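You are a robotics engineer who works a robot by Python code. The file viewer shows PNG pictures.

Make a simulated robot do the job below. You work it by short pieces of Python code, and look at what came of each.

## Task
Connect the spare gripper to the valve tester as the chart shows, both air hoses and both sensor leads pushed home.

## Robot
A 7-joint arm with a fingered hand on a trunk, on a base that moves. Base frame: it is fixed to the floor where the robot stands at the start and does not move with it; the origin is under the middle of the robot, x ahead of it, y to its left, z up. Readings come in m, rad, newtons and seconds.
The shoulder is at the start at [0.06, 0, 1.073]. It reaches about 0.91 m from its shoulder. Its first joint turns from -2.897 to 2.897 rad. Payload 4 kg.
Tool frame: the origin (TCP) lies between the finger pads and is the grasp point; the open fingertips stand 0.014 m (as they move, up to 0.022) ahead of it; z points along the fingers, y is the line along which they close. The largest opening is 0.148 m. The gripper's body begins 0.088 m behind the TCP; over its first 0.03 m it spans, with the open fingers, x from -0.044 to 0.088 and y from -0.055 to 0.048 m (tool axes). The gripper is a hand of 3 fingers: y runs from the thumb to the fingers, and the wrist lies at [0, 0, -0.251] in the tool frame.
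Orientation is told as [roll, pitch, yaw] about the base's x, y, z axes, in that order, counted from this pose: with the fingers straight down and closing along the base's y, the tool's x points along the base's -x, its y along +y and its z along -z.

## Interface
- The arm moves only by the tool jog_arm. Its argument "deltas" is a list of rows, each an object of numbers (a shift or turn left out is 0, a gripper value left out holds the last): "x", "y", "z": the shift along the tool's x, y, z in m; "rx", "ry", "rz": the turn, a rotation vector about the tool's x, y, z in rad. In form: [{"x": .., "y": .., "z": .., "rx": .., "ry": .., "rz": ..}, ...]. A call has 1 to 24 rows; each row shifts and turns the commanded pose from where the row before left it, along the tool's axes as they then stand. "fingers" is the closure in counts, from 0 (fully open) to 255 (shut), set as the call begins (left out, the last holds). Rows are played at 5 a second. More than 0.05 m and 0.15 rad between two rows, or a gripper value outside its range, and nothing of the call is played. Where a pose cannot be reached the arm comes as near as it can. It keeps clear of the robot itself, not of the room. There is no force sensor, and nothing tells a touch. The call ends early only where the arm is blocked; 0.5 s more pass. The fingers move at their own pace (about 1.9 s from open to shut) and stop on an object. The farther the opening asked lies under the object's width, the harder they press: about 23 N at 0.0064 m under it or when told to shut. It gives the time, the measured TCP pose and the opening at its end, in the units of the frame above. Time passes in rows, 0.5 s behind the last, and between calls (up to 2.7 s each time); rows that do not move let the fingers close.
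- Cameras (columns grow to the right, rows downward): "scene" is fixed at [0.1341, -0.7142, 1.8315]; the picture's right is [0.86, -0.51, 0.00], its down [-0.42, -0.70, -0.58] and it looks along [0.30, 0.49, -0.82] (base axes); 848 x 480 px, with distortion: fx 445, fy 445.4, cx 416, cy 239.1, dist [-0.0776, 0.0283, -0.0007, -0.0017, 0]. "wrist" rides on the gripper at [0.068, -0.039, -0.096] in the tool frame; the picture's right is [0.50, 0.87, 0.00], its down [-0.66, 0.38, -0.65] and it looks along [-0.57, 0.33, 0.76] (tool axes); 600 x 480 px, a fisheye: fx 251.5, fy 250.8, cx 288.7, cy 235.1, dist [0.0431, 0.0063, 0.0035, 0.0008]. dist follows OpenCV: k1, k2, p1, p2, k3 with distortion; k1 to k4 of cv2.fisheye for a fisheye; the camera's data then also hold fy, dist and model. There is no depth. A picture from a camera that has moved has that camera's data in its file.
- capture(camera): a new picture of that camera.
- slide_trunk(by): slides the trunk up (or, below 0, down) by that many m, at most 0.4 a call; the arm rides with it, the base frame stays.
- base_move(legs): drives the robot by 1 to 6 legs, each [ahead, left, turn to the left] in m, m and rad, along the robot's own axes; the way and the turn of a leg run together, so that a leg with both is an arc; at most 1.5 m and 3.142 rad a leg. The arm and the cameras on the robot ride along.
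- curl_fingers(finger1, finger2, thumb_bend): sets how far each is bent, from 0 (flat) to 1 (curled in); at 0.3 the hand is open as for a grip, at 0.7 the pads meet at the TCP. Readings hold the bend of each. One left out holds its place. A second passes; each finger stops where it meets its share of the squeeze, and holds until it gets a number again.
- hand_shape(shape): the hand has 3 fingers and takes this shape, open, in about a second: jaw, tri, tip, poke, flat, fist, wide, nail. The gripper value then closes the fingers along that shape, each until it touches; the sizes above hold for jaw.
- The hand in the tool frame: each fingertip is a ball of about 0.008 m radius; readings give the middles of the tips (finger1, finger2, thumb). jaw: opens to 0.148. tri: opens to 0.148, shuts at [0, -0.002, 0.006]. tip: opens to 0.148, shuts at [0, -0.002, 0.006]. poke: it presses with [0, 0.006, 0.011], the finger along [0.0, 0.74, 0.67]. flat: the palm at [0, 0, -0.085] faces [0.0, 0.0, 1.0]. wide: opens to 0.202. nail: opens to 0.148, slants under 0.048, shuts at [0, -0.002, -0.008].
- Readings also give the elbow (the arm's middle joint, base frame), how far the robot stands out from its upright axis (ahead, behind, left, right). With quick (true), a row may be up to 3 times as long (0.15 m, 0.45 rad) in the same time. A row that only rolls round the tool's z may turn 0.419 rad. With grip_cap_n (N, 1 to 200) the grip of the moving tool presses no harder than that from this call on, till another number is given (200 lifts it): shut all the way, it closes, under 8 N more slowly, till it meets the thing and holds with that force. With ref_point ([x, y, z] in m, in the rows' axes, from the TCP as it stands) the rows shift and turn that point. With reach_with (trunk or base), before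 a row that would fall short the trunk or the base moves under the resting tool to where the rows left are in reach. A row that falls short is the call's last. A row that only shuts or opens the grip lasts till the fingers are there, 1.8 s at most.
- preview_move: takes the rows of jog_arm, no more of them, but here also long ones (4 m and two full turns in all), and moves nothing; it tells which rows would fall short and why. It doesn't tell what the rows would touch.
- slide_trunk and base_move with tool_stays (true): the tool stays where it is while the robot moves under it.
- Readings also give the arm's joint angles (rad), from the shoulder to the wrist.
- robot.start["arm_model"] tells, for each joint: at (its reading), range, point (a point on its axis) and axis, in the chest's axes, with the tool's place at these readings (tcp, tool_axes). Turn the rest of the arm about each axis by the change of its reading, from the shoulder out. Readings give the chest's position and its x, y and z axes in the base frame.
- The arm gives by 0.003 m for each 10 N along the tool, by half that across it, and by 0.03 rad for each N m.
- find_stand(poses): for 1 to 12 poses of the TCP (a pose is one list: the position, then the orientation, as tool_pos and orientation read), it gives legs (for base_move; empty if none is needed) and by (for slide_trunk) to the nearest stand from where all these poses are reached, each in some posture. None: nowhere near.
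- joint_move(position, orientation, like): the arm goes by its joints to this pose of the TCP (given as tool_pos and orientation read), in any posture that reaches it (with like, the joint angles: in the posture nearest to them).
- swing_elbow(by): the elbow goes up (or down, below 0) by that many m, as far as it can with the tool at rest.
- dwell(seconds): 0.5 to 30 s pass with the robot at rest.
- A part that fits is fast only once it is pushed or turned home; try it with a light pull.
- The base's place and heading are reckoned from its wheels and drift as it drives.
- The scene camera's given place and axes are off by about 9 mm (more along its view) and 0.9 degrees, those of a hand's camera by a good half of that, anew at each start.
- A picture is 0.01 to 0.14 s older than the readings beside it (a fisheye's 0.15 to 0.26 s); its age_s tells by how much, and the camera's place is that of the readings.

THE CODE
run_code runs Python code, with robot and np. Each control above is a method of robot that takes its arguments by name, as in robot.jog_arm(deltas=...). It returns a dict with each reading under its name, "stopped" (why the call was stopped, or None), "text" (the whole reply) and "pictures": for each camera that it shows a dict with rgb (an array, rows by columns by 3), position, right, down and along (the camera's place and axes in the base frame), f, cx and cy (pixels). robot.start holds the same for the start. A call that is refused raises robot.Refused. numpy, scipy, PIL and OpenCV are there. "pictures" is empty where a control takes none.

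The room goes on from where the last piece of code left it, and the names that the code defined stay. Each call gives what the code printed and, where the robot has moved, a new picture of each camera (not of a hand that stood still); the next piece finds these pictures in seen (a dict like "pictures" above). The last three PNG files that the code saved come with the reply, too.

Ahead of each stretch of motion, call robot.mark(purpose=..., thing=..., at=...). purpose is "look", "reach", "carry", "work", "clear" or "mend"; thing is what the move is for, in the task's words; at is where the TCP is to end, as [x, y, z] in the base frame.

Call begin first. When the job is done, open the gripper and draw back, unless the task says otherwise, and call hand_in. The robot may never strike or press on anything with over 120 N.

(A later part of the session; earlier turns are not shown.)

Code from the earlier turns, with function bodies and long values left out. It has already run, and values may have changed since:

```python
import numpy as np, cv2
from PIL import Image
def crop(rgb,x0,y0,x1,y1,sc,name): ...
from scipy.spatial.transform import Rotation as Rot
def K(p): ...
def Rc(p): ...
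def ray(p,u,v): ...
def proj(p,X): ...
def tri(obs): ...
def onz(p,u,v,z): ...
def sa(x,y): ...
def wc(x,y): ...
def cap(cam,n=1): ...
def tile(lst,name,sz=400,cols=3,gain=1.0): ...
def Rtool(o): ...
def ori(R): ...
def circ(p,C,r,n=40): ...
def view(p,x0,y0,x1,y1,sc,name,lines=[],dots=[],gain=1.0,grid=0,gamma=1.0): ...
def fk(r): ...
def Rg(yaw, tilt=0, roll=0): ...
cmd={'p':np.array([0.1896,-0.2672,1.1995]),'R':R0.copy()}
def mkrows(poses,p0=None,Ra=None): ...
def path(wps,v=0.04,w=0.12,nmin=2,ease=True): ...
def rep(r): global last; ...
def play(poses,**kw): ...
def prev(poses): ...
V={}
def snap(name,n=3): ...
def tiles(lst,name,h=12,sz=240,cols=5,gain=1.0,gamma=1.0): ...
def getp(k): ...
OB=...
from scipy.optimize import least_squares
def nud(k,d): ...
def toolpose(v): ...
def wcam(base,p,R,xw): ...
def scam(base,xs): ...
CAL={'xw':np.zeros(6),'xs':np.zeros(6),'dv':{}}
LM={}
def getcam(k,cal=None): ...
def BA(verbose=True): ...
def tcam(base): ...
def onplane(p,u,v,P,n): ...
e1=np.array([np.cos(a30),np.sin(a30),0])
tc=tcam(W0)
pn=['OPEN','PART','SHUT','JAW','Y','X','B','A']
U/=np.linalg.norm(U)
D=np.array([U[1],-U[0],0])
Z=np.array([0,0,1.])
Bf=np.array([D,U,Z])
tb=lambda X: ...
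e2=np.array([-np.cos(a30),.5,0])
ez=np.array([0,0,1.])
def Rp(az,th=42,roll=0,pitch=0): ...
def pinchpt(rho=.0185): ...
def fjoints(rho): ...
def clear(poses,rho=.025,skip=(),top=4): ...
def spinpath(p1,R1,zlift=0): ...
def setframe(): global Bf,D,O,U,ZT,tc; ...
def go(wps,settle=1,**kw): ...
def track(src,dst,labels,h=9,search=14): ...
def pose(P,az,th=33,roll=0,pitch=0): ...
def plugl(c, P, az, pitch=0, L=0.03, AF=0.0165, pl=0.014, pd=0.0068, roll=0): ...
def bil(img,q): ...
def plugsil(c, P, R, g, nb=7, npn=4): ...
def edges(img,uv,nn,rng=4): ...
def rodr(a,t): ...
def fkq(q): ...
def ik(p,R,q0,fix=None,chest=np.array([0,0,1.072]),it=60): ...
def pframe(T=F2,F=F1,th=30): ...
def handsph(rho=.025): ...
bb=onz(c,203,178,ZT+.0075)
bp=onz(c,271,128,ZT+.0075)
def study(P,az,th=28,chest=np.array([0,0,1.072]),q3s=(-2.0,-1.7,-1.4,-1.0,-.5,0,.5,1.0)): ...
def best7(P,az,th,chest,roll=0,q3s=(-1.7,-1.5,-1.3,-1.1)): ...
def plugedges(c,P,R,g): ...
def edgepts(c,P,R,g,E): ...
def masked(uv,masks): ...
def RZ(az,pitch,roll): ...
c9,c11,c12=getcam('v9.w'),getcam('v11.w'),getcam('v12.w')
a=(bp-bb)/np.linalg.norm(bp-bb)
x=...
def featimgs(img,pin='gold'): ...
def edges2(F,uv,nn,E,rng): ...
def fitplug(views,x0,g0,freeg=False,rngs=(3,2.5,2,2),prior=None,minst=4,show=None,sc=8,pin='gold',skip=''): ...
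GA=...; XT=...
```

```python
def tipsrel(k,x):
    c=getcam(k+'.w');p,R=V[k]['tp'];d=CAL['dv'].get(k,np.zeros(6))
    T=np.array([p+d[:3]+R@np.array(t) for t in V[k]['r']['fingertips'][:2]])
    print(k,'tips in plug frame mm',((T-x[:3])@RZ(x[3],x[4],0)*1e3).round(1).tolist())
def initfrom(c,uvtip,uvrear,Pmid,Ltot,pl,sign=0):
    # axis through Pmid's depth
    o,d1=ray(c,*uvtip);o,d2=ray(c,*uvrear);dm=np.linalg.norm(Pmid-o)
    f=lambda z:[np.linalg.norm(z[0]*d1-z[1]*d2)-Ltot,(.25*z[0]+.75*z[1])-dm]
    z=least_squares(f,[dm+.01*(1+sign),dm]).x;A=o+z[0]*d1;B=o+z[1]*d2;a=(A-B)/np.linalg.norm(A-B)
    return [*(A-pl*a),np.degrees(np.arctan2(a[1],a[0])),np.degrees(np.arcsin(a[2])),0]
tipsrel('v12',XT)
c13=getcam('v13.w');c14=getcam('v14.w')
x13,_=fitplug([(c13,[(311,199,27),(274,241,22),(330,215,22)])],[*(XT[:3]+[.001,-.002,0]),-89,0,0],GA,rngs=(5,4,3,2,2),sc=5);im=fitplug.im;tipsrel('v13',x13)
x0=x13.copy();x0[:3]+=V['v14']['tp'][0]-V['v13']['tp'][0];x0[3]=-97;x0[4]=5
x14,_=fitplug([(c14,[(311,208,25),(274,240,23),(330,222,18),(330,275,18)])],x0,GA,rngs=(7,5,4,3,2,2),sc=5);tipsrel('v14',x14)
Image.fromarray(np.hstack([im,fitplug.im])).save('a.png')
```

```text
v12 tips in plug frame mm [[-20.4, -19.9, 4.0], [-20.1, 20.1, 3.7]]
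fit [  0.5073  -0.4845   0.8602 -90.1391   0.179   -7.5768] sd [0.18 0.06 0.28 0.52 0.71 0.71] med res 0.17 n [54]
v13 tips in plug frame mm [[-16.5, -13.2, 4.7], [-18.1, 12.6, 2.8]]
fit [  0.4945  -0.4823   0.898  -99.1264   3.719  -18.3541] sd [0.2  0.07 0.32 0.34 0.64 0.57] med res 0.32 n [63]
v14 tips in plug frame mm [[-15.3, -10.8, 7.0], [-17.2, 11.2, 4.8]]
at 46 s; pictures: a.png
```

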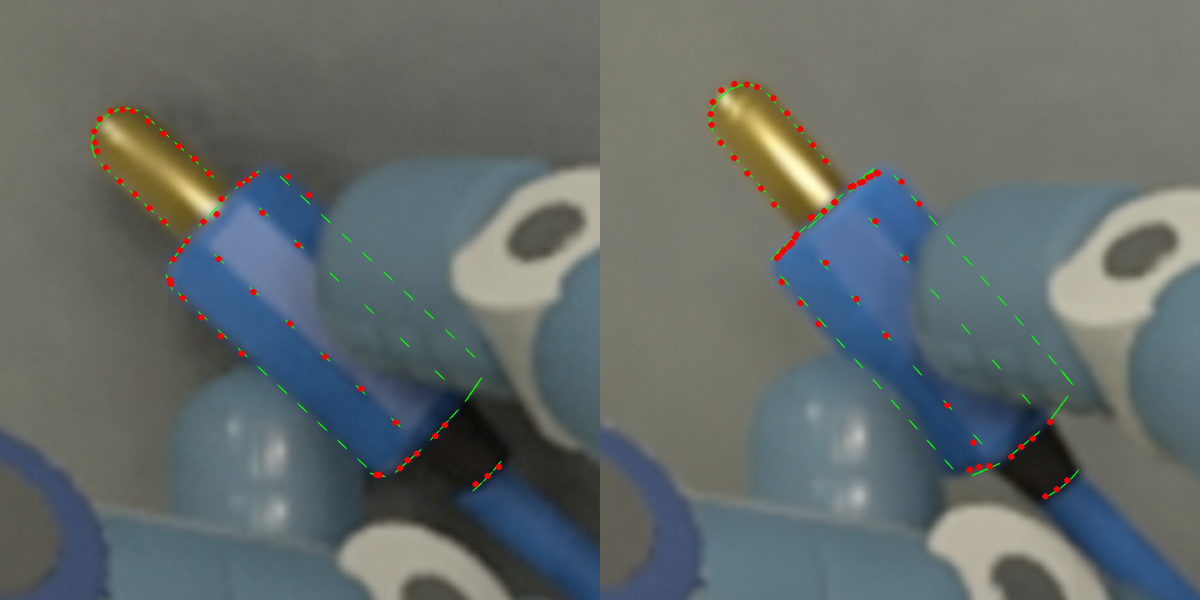

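```python
ZTAB=0.8521
robot.mark(purpose='mend',thing='blue air hose plug pinched too high: set it down and pinch lower',at=[0.482,-0.465,0.873])
r=go([(cmd['p']+[-.008,.004,-.02],None),(cmd['p']+[-.010,.005,-.037],None)],v=.012,settle=0)
r=robot.curl_fingers(finger1=0.61,finger2=0.61);rep(r)
r=robot.dwell(seconds=.5);rep(r)
w,sc=snap('v15')
view(w,210,130,390,290,6,'a.png',[circ(tc,np.array(t),.008) for t in r['fingertips']],grid=10,gamma=.7)
```

```text
t 47.8 stopped None pos [0.4826, -0.4644, 0.8763] meas-cmd mm [-0.1 -1.4  0.5] fk-cmd [ 2.   0.4 -1. ] rot err deg [-0.01 -0.   -0.16]
  q [0.049, 1.311, -1.34, 1.412, -1.899, -0.976, 0.077] bend [0.69, 0.65, 1.0] tips [[0.0064, 0.0069, 0.0059], [-0.0153, 0.0042, 0.0096], [-0.0006, 0.0273, -0.0381]] w 0.0336
t 49.0 stopped None pos [0.4826, -0.4642, 0.8765] meas-cmd mm [-0.1 -1.2  0.7] fk-cmd [ 1.5  0.4 -0.9] rot err deg [-0.01 -0.   -0.16]
  q [0.049, 1.311, -1.34, 1.412, -1.901, -0.976, 0.077] bend [0.61, 0.61, 0.99] tips [[0.0213, 0.0127, 0.0065], [-0.021, 0.0119, 0.0063], [-0.0006, 0.0273, -0.0381]] w 0.0369
t 49.5 stopped None pos [0.4826, -0.4642, 0.8765] meas-cmd mm [-0.1 -1.2  0.7] fk-cmd [ 1.5  0.4 -0.9] rot err deg [-0.01 -0.   -0.16]
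  q [0.049, 1.311, -1.34, 1.412, -1.901, -0.976, 0.077] bend [0.61, 0.61, 1.0] tips [[0.0213, 0.0127, 0.0065], [-0.021, 0.0119, 0.0063], [-0.0006, 0.0273, -0.0381]] w 0.0369
at 49 s; pictures: scene, wrist, a.png
```

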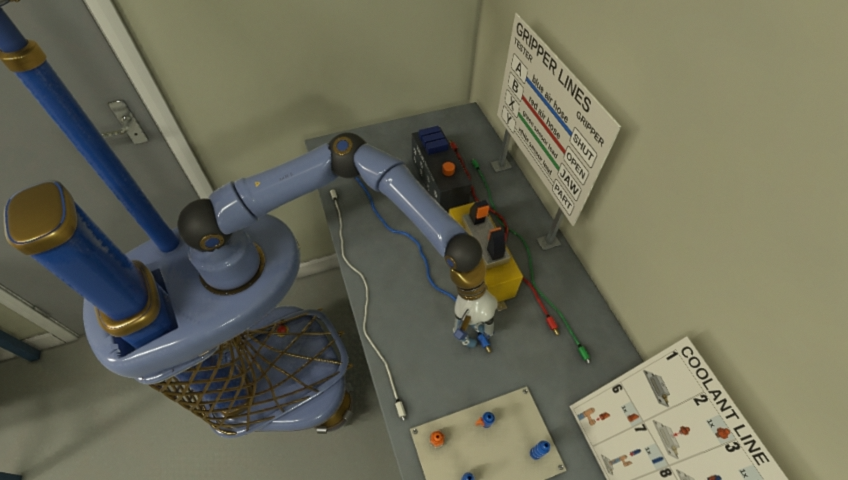

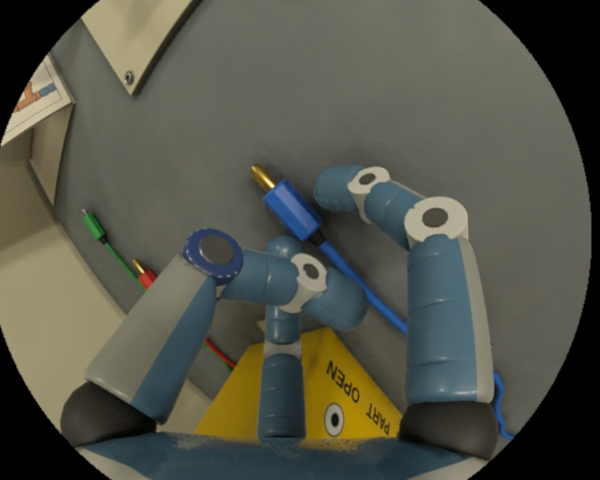

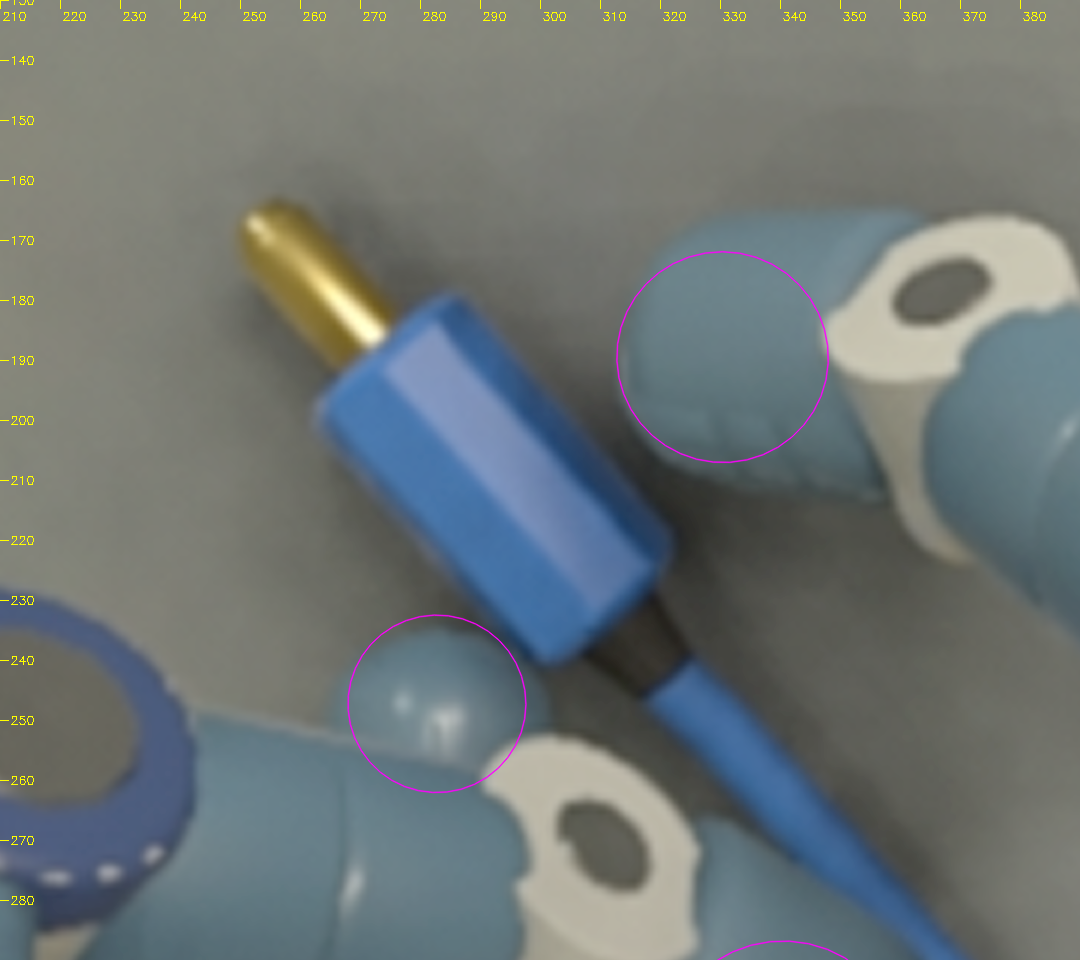

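```python
c=getcam('v15.w');pr=lambda x:[(x[2]-(ZTAB+.0076))/.0007,x[4]/2,x[5]/3]
P=onz(c,275,190,ZTAB+.0076)
x15,_=fitplug([(c,[(333,190,23),(284,252,19),(345,280,22)])],[*P,-96,0,0],GA,rngs=(5,4,3,2,2),sc=6,show='a.png');tipsrel('v15',x15)
x15,_=fitplug([(c,[(333,190,23),(284,252,19),(345,280,22)])],x15,GA,prior=pr);tipsrel('v15',x15)
def graspto(k,x,th=24,back=.0215,dz=0.0,daz=0):
    # command pose that brings the middle of the open tips to the plug's axis, 'back' behind the body's front
    p,R=V[k]['tp'];T=np.mean(V[k]['r']['fingertips'][:2],0);T=np.array([0,T[1],.006])
    Rn_=pose([0,0,0],x[3]+daz,th)[1];Pm=x[:3]-back*RZ(x[3],x[4],0)[:,0]+[0,0,dz]
    return Pm-Rn_@T+(V[k]['cp']-p)*.5,Rn_
tg=graspto('v15',x15,th=22,dz=.0003,daz=2);print(tg[0]-cmd['p']);clear([tg])
```

```text
fit [  0.4839  -0.4776   0.8597 -95.7247   0.4593  -0.8394] sd [0.18 0.05 0.32 0.49 0.81 0.74] med res 0.28 n [75]
v15 tips in plug frame mm [[-18.9, -24.6, 4.9], [-26.8, 16.9, 5.5]]
fit [  0.4839  -0.4776   0.8597 -95.7135   0.2795  -0.6211] sd [0.17 0.05 0.29 0.47 0.76 0.73] med res 0.27 n [75]
v15 tips in plug frame mm [[-18.9, -24.7, 4.9], [-26.8, 16.9, 5.4]]
[ 0.0024 -0.0023 -0.0056]
clear [('table', (-0.0023, 'f22', 0)), ('yellow', (0.0162, 'palm-0.12', 0)), ('jaws', (0.0404, 'palm-0.25', 0)), ('rail', (0.0487, 'palm-0.12', 0))]
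at 49 s; pictures: a.png
```

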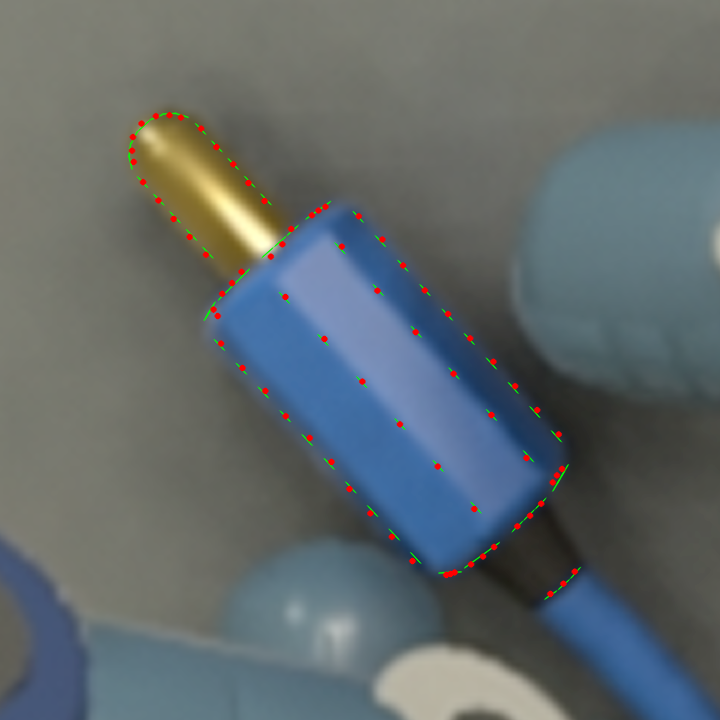

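```python
tg=graspto('v15',x15,th=22,back=.0235,dz=.0002,daz=0)
r=go([tg],v=.003,w=.06,settle=1)
w,sc=snap('v16',1)
x16,_=fitplug([(getcam('v16.w'),[(333,190,23),(284,252,19),(345,280,22)])],x15,GA,prior=pr,sc=5);tipsrel('v16',x16);im=fitplug.im
r=robot.curl_fingers(finger1=0.655,finger2=0.655);rep(r)
w,sc=snap('v17',1)
x17,_=fitplug([(getcam('v17.w'),[(320,196,25),(280,244,21),(345,280,22),(335,215,15)])],x16,GA,sc=5,rngs=(5,3,2,2));tipsrel('v17',x17)
Image.fromarray(np.hstack([im,fitplug.im])).save('a.png')
```

```text
t 51.3 stopped None pos [0.4848, -0.4629, 0.8691] meas-cmd mm [-0.2  0.4 -1. ] fk-cmd [ 0.9 -0.1 -0.4] rot err deg [0.01 0.11 0.16]
  q [0.087, 1.368, -1.377, 1.29, -1.96, -1.084, 0.37] bend [0.61, 0.61, 1.0] tips [[0.0213, 0.0127, 0.0065], [-0.022, 0.0136, 0.0052], [-0.0006, 0.0273, -0.0381]] w 0.0363
fit [  0.4842  -0.4776   0.8603 -95.723    0.2714  -0.6891] sd [0.15 0.05 0.24 0.43 0.68 0.6 ] med res 0.25 n [76]
v16 tips in plug frame mm [[-23.6, -21.7, -1.2], [-25.0, 21.6, -0.4]]
t 52.6 stopped None pos [0.4849, -0.4631, 0.8687] meas-cmd mm [-0.1  0.2 -1.4] fk-cmd [ 1.5  0.5 -1.4] rot err deg [0.01 0.11 0.16]
  q [0.087, 1.368, -1.375, 1.29, -1.958, -1.084, 0.37] bend [0.63, 0.66, 1.0] tips [[0.0184, 0.0132, 0.0047], [-0.0129, 0.0118, 0.0034], [-0.0006, 0.0273, -0.0381]] w 0.035
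fit [  0.4818  -0.4747   0.8599 -95.1787   0.7954 -45.3686] sd [0.16 0.05 0.26 0.46 0.71 0.65] med res 0.21 n [59]
v17 tips in plug frame mm [[-22.8, -15.1, -0.1], [-21.7, 16.2, 1.5]]
at 53 s; pictures: scene, wrist, a.png
```

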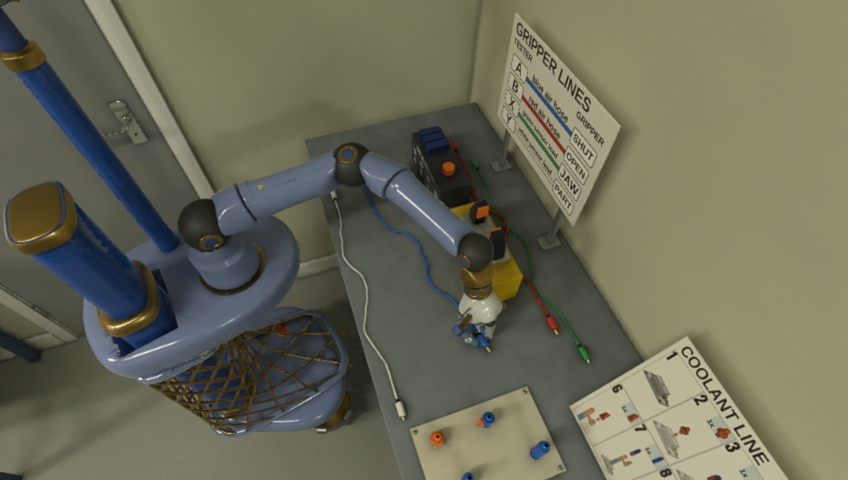

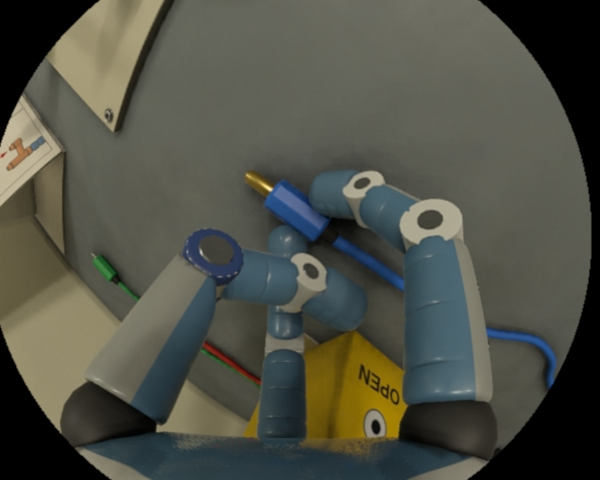

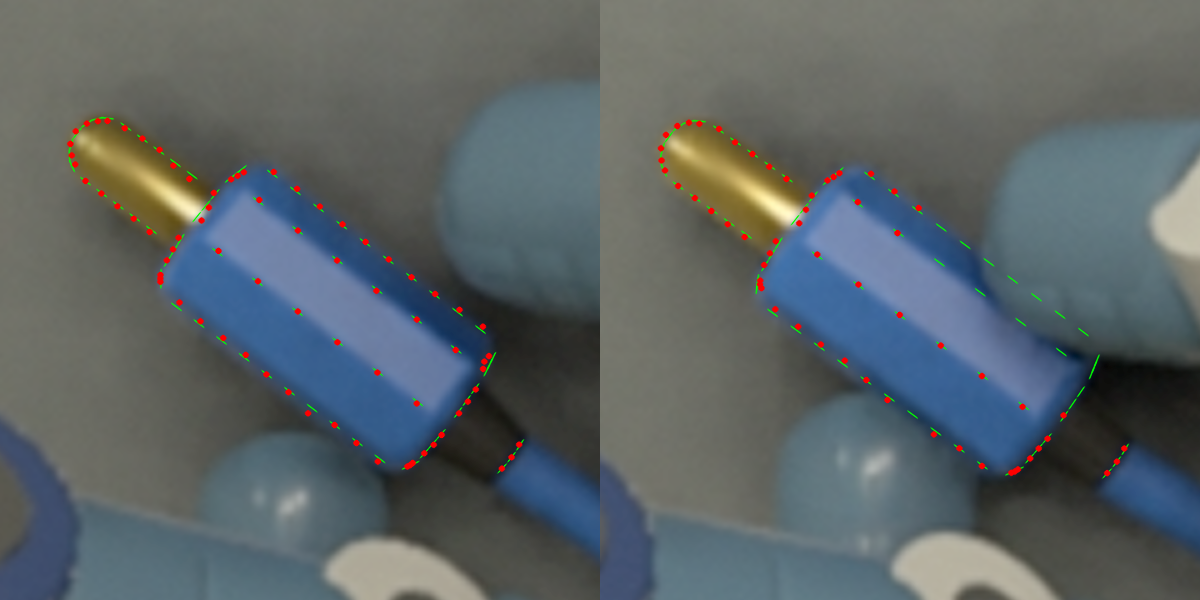

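```python
r=robot.curl_fingers(finger1=0.69,finger2=0.69);rep(r)
w,sc=snap('v18',1)
MK=[(315,198,25),(278,242,21),(345,280,22),(335,218,17)]
x18,_=fitplug([(getcam('v18.w'),MK)],x17,GA,sc=5,rngs=(6,4,3,2,2));tipsrel('v18',x18);im=fitplug.im
robot.mark(purpose='carry',thing='blue air hose plug to the gripper port SHUT',at=[float(a) for a in pose(LM['SHUT']-.02*D,-12.7,24)[0]])
r=go([(cmd['p']+[-.003,0.003,.035],None)],v=.012,settle=2)
w,sc=snap('v19',2)
def carry(x,k0,k1):
    for k in(k0,k1): getcam(k+'.w')
    (p0,Ra),(p1,Rb)=V[k0]['tp'],V[k1]['tp'];M=Rb@Ra.T;e=Rot.from_matrix(M@RZ(*x[3:])).as_euler('ZYX',degrees=True)
    return np.array([*(p1+M@(x[:3]-p0)),e[0],-e[1],e[2]])
x19,_=fitplug([(getcam('v19.w'),MK)],carry(x18,'v18','v19'),GA,sc=5,rngs=(7,5,4,3,2,2));tipsrel('v19',x19)
Image.fromarray(np.hstack([im,fitplug.im])).save('a.png')
```

```text
t 54.2 stopped None pos [0.4851, -0.463, 0.869] meas-cmd mm [ 0.1  0.3 -1.1] fk-cmd [ 1.7  0.  -1.3] rot err deg [0.01 0.11 0.16]
  q [0.087, 1.368, -1.375, 1.29, -1.958, -1.082, 0.368] bend [0.65, 0.65, 1.0] tips [[0.0133, 0.0058, 0.0069], [-0.0141, 0.0049, 0.0075], [-0.0006, 0.0273, -0.0381]] w 0.0377
fit [  0.4753  -0.4756   0.8658 -91.4377  -5.8741 -53.6058] sd [0.28 0.08 0.44 0.57 0.76 0.86] med res 0.2 n [31]
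v18 tips in plug frame mm [[-15.7, -2.4, -7.2], [-12.7, 24.9, -7.2]]
t 55.7 stopped None pos [0.4824, -0.4612, 0.9044] meas-cmd mm [ 0.4 -0.9 -0.7] fk-cmd [-0.2 -0.9 -1.8] rot err deg [0.01 0.11 0.16]
  q [0.077, 1.316, -1.41, 1.299, -1.995, -1.129, 0.361] bend [0.69, 0.63, 1.0] tips [[0.0097, 0.0049, 0.005], [-0.0175, 0.0071, 0.0093], [-0.0006, 0.0273, -0.0381]] w 0.0352
fit [  0.4734  -0.4776   0.8917 -98.6001   9.0778 -61.2536] sd [0.67 0.26 1.07 0.76 1.07 1.93] med res 0.08 n [15]
v19 tips in plug frame mm [[-18.5, -3.9, 8.5], [-21.1, 23.2, 3.9]]
at 56 s; pictures: scene, wrist, a.png
```

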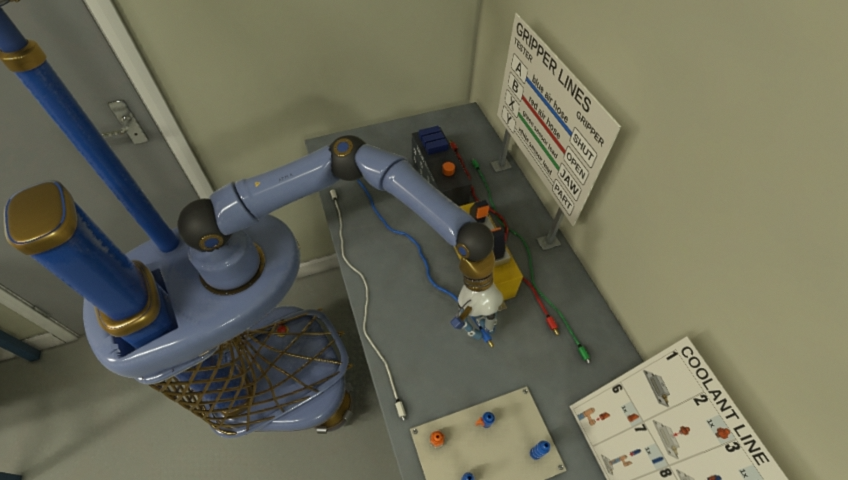

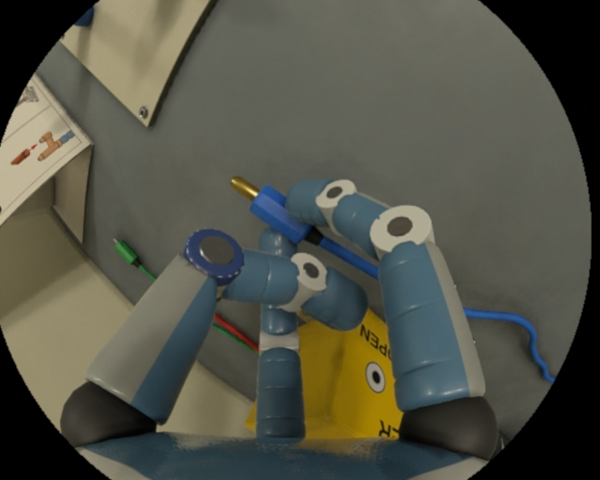

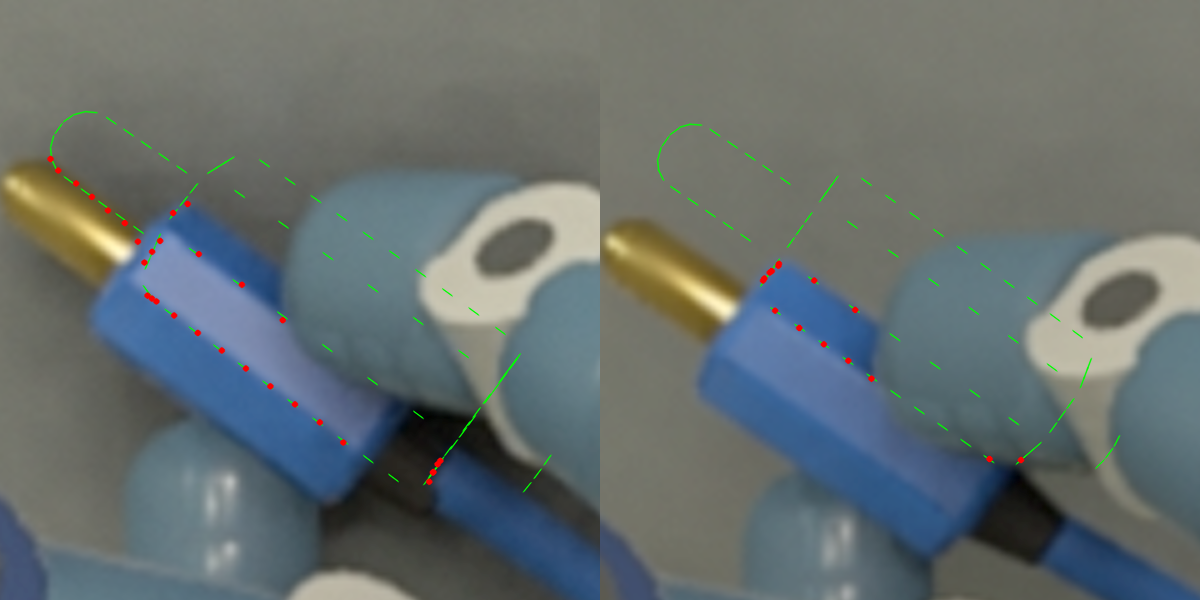

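```python
def fmasks(k):
    T=np.array(V[k]['r']['fingertips']);M=[]
    for t,e in((T[0],e1),(T[1],e2)):
        rho=t@e;J=fjoints(max(rho,.01));lat=t-rho*e-t[2]*ez;dip=J[2][0]*e+J[2][1]*ez+lat*.8
        for s_ in(0,.33,.66,1):
            C=t+(dip-t)*(s_+.06);u,v=proj(tc,C);M.append((u,v,251*(.0098+.001*s_)/np.linalg.norm(C-tc['position'])+1.5))
    if e2 is not None: M=M[:4]+[(M[4][0],M[4][1]+3,M[4][2]-2)]+M[5:]
    M+=[(341,305,31),(312,280,28),(335,285,20),(280,282,28),(245,274,26),(213,254,31)]
    return M
def coarse(c,x0,g,masks,pin='gold',du=14,dang=16):
    F=featimgs(c['rgb'],pin);x0=np.array(x0,float);R=RZ(*x0[3:]);E=[e for e in plugedges(c,x0[:3],R,g) if e[0]!='c'];uv,nn=edgepts(c,x0[:3],R,g,E)
    isp=np.array([e[0] in 'pt' for e in E]);Pm=x0[:3]-.02*R[:,0];cm=proj(c,Pm)
    G=[(cv2.Sobel(cv2.GaussianBlur(f,(0,0),.7),cv2.CV_32F,1,0)/8,cv2.Sobel(cv2.GaussianBlur(f,(0,0),.7),cv2.CV_32F,0,1)/8) for f in F]
    mk=np.ones(c['rgb'].shape[:2],np.uint8)
    for u,v,r in masks: cv2.circle(mk,(int(u),int(v)),int(r),0,-1)
    sh=np.array([(a,b) for a in range(-du,du+1) for b in range(-du,du+1)]);best=(-1,)
    for an in np.arange(-dang,dang+.1,2):
        A=Rot.from_euler('z',an,degrees=True).as_matrix()[:2,:2];q=(uv-cm)@A.T+cm;n2=nn@A.T
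        Q=np.round(q[None]+sh[:,None]).astype(int);Q[...,0]=Q[...,0].clip(0,mk.shape[1]-1);Q[...,1]=Q[...,1].clip(0,mk.shape[0]-1);S_=np.zeros(Q.shape[:2])
        for sel,(gx,gy) in((~isp,G[0]),(isp,G[1])):
            qq=Q[:,sel];S_[:,sel]=np.linalg.norm(gx[qq[...,1],qq[...,0]]*n2[sel,0,None]+gy[qq[...,1],qq[...,0]]*n2[sel,1,None],axis=2)
        m=mk[Q[...,1],Q[...,0]];sc_=(np.minimum(S_,12)*m+4*(1-m))@np.where(isp,2.,1.);j=sc_.argmax()
        if sc_[j]>best[0]: best=(sc_[j],an,sh[j])
    _,an,s_=best;o,d=ray(c,*(cm+s_));Pn=o+d*np.linalg.norm(Pm-o);o,d0=ray(c,*cm)
    Mr=Rot.from_rotvec(d*np.radians(an)).as_matrix()@Rot.from_rotvec(np.cross(d0,d)).as_matrix();Rn_=Mr@R;e=Rot.from_matrix(Rn_).as_euler('ZYX',degrees=True)
    return np.array([*(Pn+.02*Rn_[:,0]),e[0],-e[1],e[2]])
def fitheld(k,g,th=22,back=.021,pin='gold',sc=5,x0=None,rolls=(-15,0,15),extra=[],prior=None):
    c=getcam(k+'.w');p,R=V[k]['tp'];T=p+R@np.mean(V[k]['r']['fingertips'][:2],0);MK=fmasks(k)+extra
    if x0 is None:
        Rq=R@pframe(th=th)[1].T;e=Rot.from_matrix(Rq).as_euler('ZYX',degrees=True);x0=np.array([*(T+back*Rq[:,0]),e[0],-e[1],e[2]])
    x0=coarse(c,x0,g,MK,pin);best=None
    import io,contextlib
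    for ro in rolls:
        xx=x0.copy();xx[5]+=ro;buf=io.StringIO()
        with contextlib.redirect_stdout(buf): x,_=fitplug([(c,MK)],xx,g,sc=sc,rngs=(3.5,2.5,2,2),pin=pin,prior=prior)
        Rx=RZ(*x[3:]);E=plugedges(c,x[:3],Rx,g);uv,nn=edgepts(c,x[:3],Rx,g,E);q,st=edges2(featimgs(c['rgb'],pin),uv,nn,E,2);ok=~masked(uv,MK)
        score=np.mean((np.minimum(st,12)*np.exp(-((q-uv)**2).sum(1)/.5))[ok])
        if best is None or score>best[0]: best=(score,x,buf.getvalue(),fitplug.im)
    print(best[2].strip(),'score',round(best[0],2));fitplug.im=best[3];tipsrel(k,best[1]);return best[1]
x18=fitheld('v18',GA);im=fitplug.im;x19=fitheld('v19',GA)
Image.fromarray(np.hstack([im,fitplug.im])).save('a.png')
```

```text
fit [  0.4861  -0.4808   0.8593 -94.7482   0.4755  -2.9334] sd [0.18 0.06 0.27 0.56 0.75 0.78] med res 0.23 n [58] score 9.43
v18 tips in plug frame mm [[-20.5, -14.6, 1.2], [-19.1, 12.8, 0.9]]
fit [  0.4841  -0.4785   0.8951 -96.0102   3.3768 -12.0736] sd [0.21 0.07 0.32 0.53 0.74 1.25] med res 0.23 n [52] score 9.47
v19 tips in plug frame mm [[-19.4, -13.8, 3.1], [-20.3, 13.4, -1.7]]
at 56 s; pictures: a.png
```

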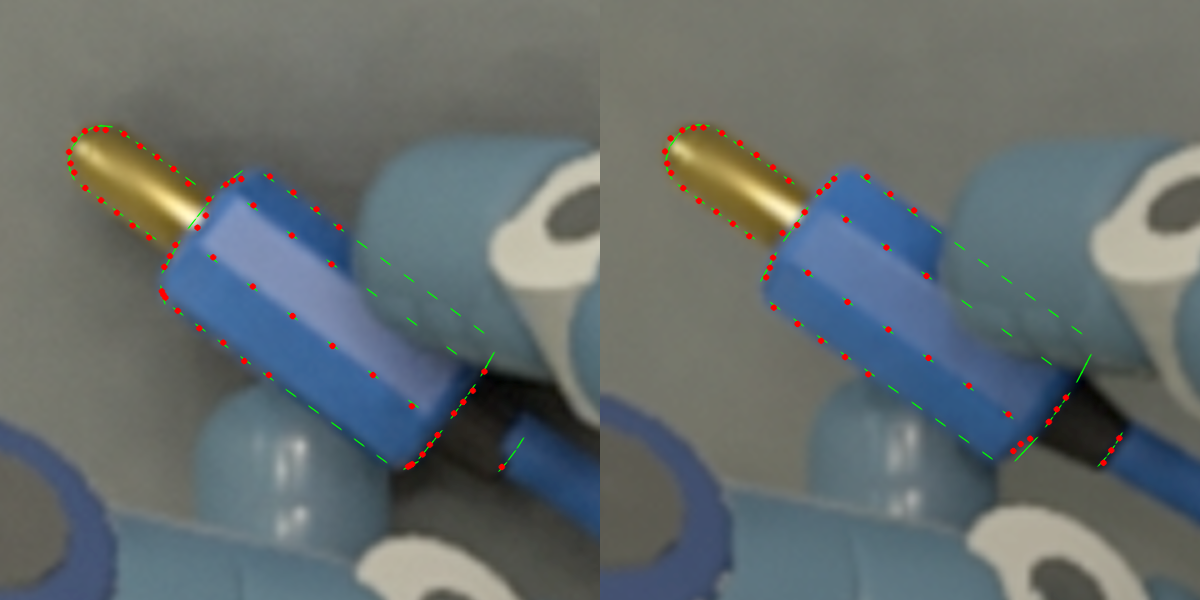

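```python
def inhand(k,x):
    p,R=V[k]['tp'];Rx=RZ(*x[3:]);return R.T@(x[:3]-p),R.T@Rx[:,0]
def alignpose(h,port,gap,g,th=None,Rnow=None,az=None):
    # tool pose that puts the held plug (h: front centre, axis in tool) on the port's axis with its pin tip 'gap' short of the port
    f,a=h;az=np.degrees(np.arctan2(D[1],D[0])) if az is None else az
    R=pose([0,0,0],az,th or 22)[1] if Rnow is None else Rnow;Dn=RZ(az,0,0)[:,0]
    aw=R@a;ax=np.cross(aw,Dn);R=Rot.from_rotvec(ax/max(np.linalg.norm(ax),1e-9)*np.arcsin(np.linalg.norm(ax))).as_matrix()@R
    return port-Dn*(gap+g[2])-R@f,R
h=inhand('v19',x19);print(h)
tg=alignpose(h,LM['SHUT'],.035,GA)
mid=pose([.462,-.385,.912],-58,22)
ps=path([mid,tg],v=.03,w=.11);clear(ps,rho=.018);r=prev(ps)
```

```text
(array([-0.0039, -0.0126,  0.0141]), array([ 0.0069, -0.9479,  0.3186]))
clear [('yellow', (0.0145, 'f20', 2)), ('table', (0.0352, 'f22', 0)), ('rail', (0.0523, 'f20', 3)), ('jaws', (0.0529, 'palm-0.20', 0))]
every row is in reach
fingertips at the last pose, as now bent (base frame): [[0.497, -0.242, 0.911], [0.502, -0.216, 0.907], [0.464, -0.226, 0.945]]
at 56 s; pictures: scene, wrist
```

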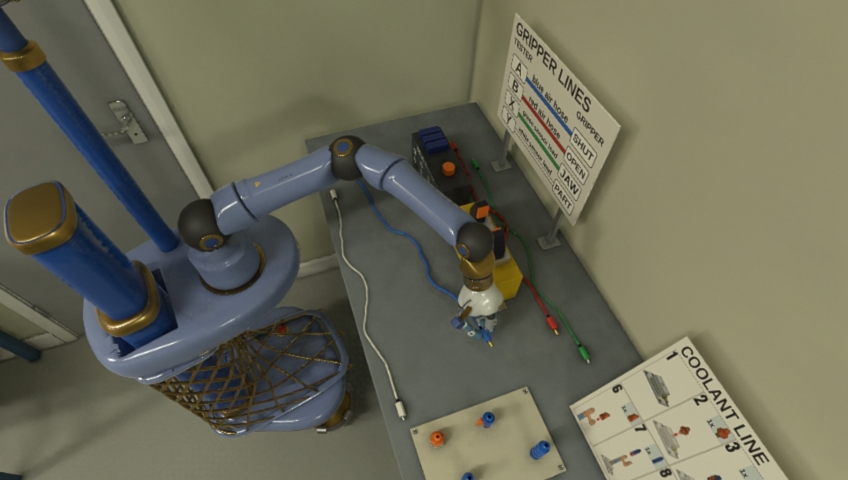

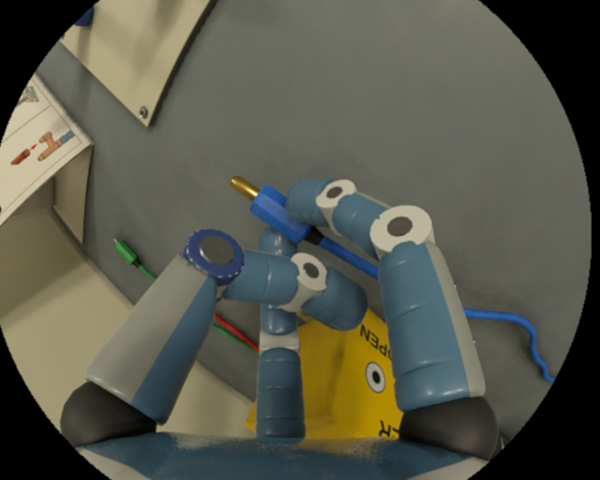

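```python
tg=alignpose(h,LM['SHUT'],.07,GA)
mid=pose([.445,-.37,.912],-56,22)
r=go([mid,tg],v=.03,w=.11,settle=2)
w,sc=snap('v20')
x20=fitheld('v20',GA,x0=carry(x19,'v19','v20'));Image.fromarray(fitplug.im).save('a.png')
c=getcam('v20.w');view(w,0,0,600,480,2,'b.png',dots=[proj(c,[LM[k] for k in pn])],grid=20)
```

```text
t 59.6 stopped None pos [0.4686, -0.2264, 0.9181] meas-cmd mm [0.3 0.2 0.4] fk-cmd [ 1.4 -0.1  0.1] rot err deg [-0.08  0.21 -0.19]
  q [-0.401, 0.764, -1.26, 2.068, -1.88, -0.899, -1.332] bend [0.69, 0.63, 1.0] tips [[0.0097, 0.0049, 0.005], [-0.0175, 0.0071, 0.0093], [-0.0006, 0.0273, -0.0381]] w 0.0353
fit [  0.4858  -0.2269   0.9102 -14.2459   5.1739 -15.5645] sd [0.09 0.22 0.34 0.48 0.61 1.32] med res 0.16 n [50] score 9.78
v20 tips in plug frame mm [[-19.0, -13.7, 3.0], [-21.0, 13.5, -1.6]]
at 60 s; pictures: scene, wrist, a.png, b.png
```

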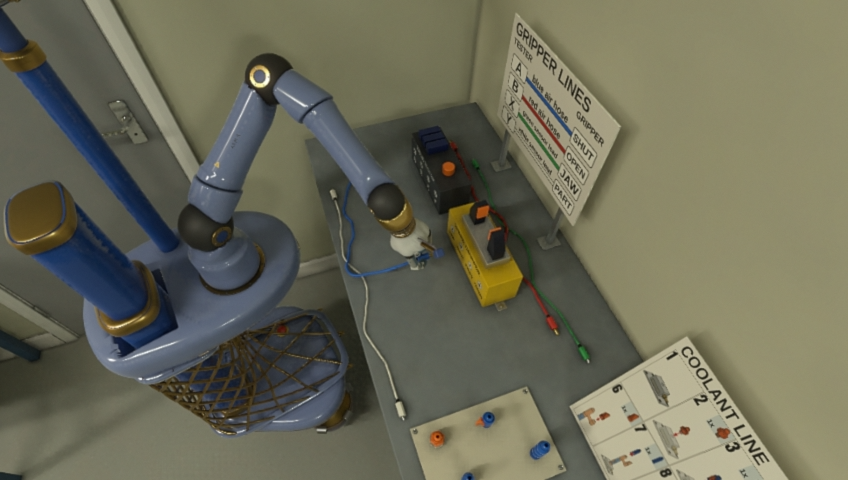

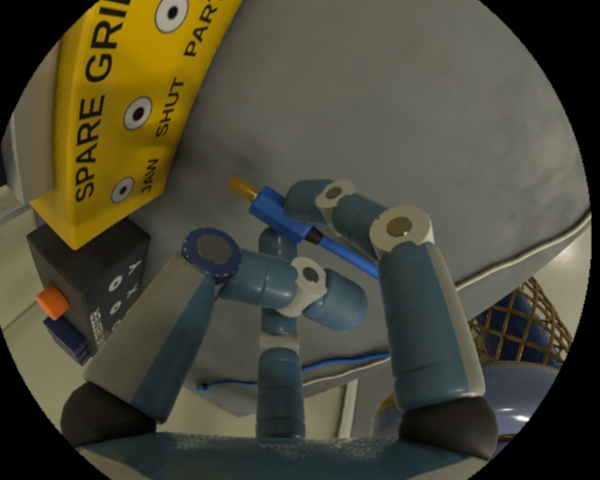

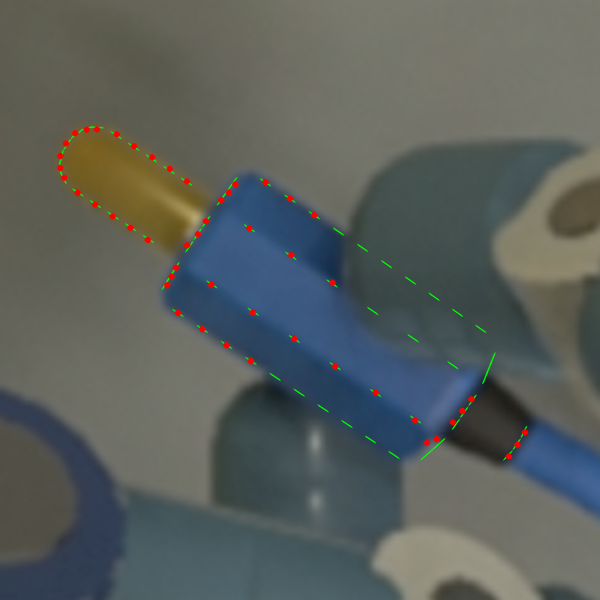

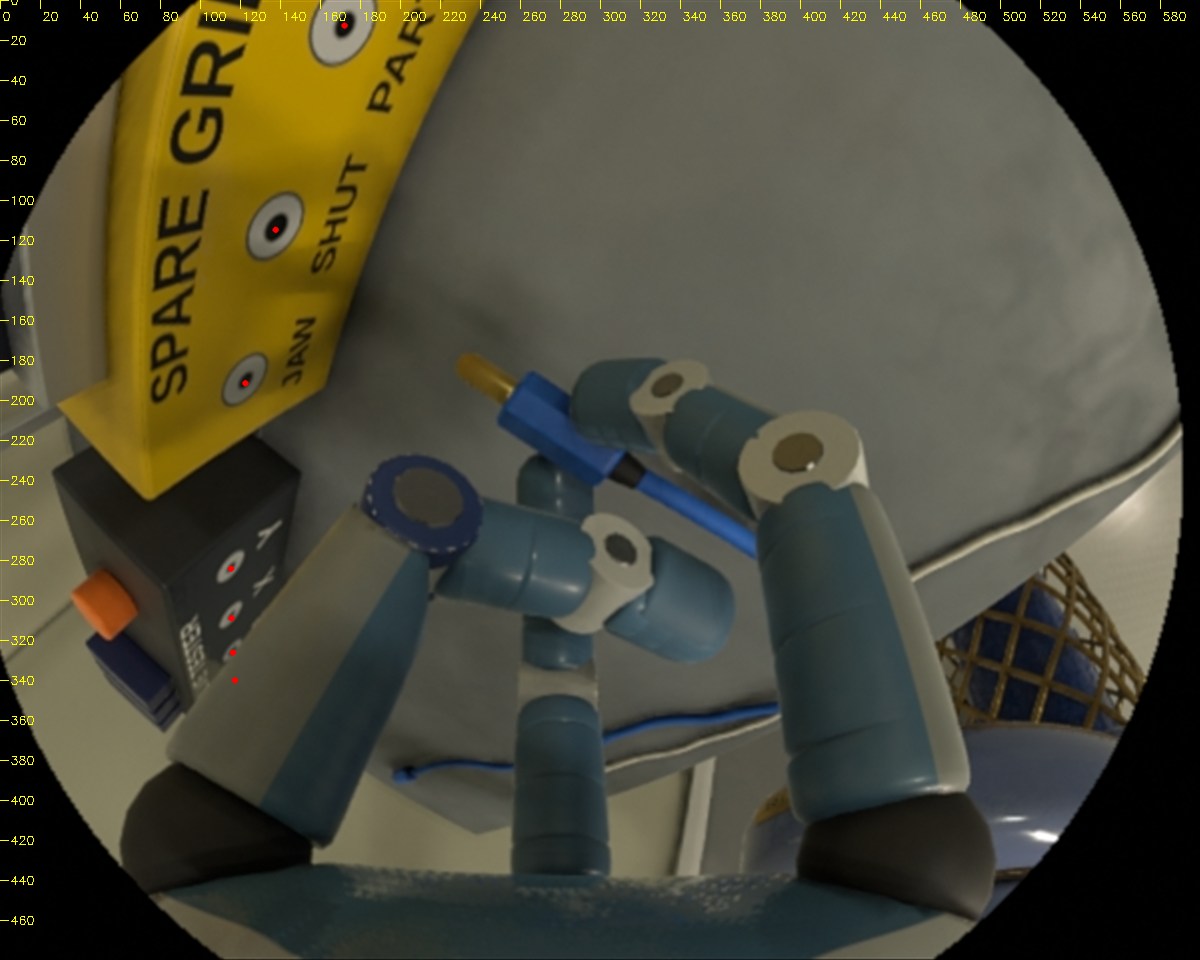

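```python
RING={'out':.0102,'air':.0043,'sen':.0031}
def hr(n): return RING['air' if n in('OPEN','SHUT','A','B') else 'sen']
def ringpts(c,C,r,t):
    X=C+r*(np.outer(np.cos(t),U)+np.outer(np.sin(t),Z));T=np.outer(-np.sin(t),U)+np.outer(np.cos(t),Z)
    uv=proj(c,X);tt=proj(c,X+1e-4*T)-uv;tt/=np.linalg.norm(tt,axis=1)[:,None];nn=np.stack([-tt[:,1],tt[:,0]],1)
    nn*=np.sign(((uv-proj(c,C))*nn).sum(1))[:,None];return uv,nn
def fitport(c,name,C0=None,masks=[],freer=False,rngs=(3,2,1.5),sc=6,hole=True,quiet=False):
    C=np.array(LM[name] if C0 is None else C0,float);rs=np.array([RING['out'],hr(name)]);t=np.linspace(0,2*np.pi,32,endpoint=False)
    o=np.array(c['position']);v=C-o;v/=np.linalg.norm(v);a=np.cross(v,Z);a/=np.linalg.norm(a);b=np.cross(v,a)
    f=cv2.GaussianBlur(c['rgb'].astype(np.float32),(0,0),.5);g=(f[...,2] if name in pn[:4] else f.mean(2)).copy()
    for rng in rngs:
        M=[];ss=np.arange(-rng-1,rng+1.01,.25)
        for i,sg in((0,-1),(1,1))[:1+hole]:
            uv,nn=ringpts(c,C,rs[i],t);q=[];st=[]
            for u,n in zip(uv,nn):
                pr=bil(g,u+np.outer(ss,n));gr=sg*(pr[4:]-pr[:-4]);x=ss[2:-2];j=gr[2:-2].argmax()+2
                wv=np.maximum(gr[max(j-5,0):j+6]-.5*gr[j],0)+1e-9;q.append(u+n*(wv@x[max(j-5,0):j+6])/wv.sum());st.append(gr[j]*(2<j<len(gr)-3))
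            q=np.array(q);st=np.array(st);ok=(st>5)&~masked(uv,masks)&(uv.min(1)>2)&(np.hypot(uv[:,0]-290,uv[:,1]-235)<296);M.append((i,t[ok],q[ok]))
        def res(z):
            CC=C+1e-3*(z[0]*a+z[1]*b+(0 if freer else z[2]*v));rr=rs+1e-3*z[3:5]*[freer,1];out=[z*1e-3,[z[4]*(.01 if freer else 3)]]
            for i,tt,q in M:
                if len(tt)>1: uv,nn=ringpts(c,CC,rr[i],tt);out.append(((q-uv)*nn).sum(1))
            return np.concatenate(out)
        z=least_squares(res,np.zeros(5),loss='cauchy',f_scale=.4).x
        C=C+1e-3*(z[0]*a+z[1]*b+(0 if freer else z[2]*v));rs=rs+1e-3*z[3:5]*[freer,freer]
    u,vv=proj(c,C);t2=np.linspace(0,2*np.pi,40)
    if not quiet: print(name,'px',round(u,2),round(vv,2),'C-LM (d,u,z) mm',(Bf@(C-LM[name])*1e3).round(2),'r',(rs*1e3).round(2),'n',[len(m[1]) for m in M])
    u0,v0=round(u),round(vv);fitport.im=view(c,u0-300/sc,v0-300/sc,u0+300/sc+1e-6,v0+300/sc+1e-6,sc,None,[(ringpts(c,C,r_,t2)[0],(0,255,0)) for r_ in rs],dots=[m[2] for m in M if len(m[2])],gamma=.8)[:600,:600]
    return C,(u,vv)
ims=[]
for k,n in(('v20','SHUT'),('v20','JAW'),('v20','PART'),('v2','OPEN'),('v12','OPEN'),('v19','OPEN')):
    C,uv=fitport(getcam(k+'.w'),n,freer=True,sc=10);ims.append(cv2.resize(fitport.im,(400,400)));OB.setdefault(k+'.w',{})[n]=uv
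Image.fromarray(np.vstack([np.hstack(ims[:3]),np.hstack(ims[3:])])).save('a.png')
```

```text
SHUT px 137.84 113.38 C-LM (d,u,z) mm [ 0.24 -0.67 -0.19] r [9.87 4.24] n [32, 32]
JAW px 122.51 189.82 C-LM (d,u,z) mm [ 0.55 -0.82 -0.43] r [9.75 3.18] n [32, 32]
PART px 172.12 12.31 C-LM (d,u,z) mm [ 0.01 -0.12 -0.  ] r [9.9  3.19] n [22, 32]
OPEN px 494.26 131.36 C-LM (d,u,z) mm [-0.03 -0.06 -0.04] r [9.97 4.27] n [32, 32]
OPEN px 364.81 422.62 C-LM (d,u,z) mm [ 0.05 -0.05 -0.04] r [9.89 4.23] n [28, 32]
OPEN px 375.63 376.8 C-LM (d,u,z) mm [-0.24 -0.03 -0.29] r [9.85 4.19] n [32, 32]
at 60 s; pictures: a.png
```

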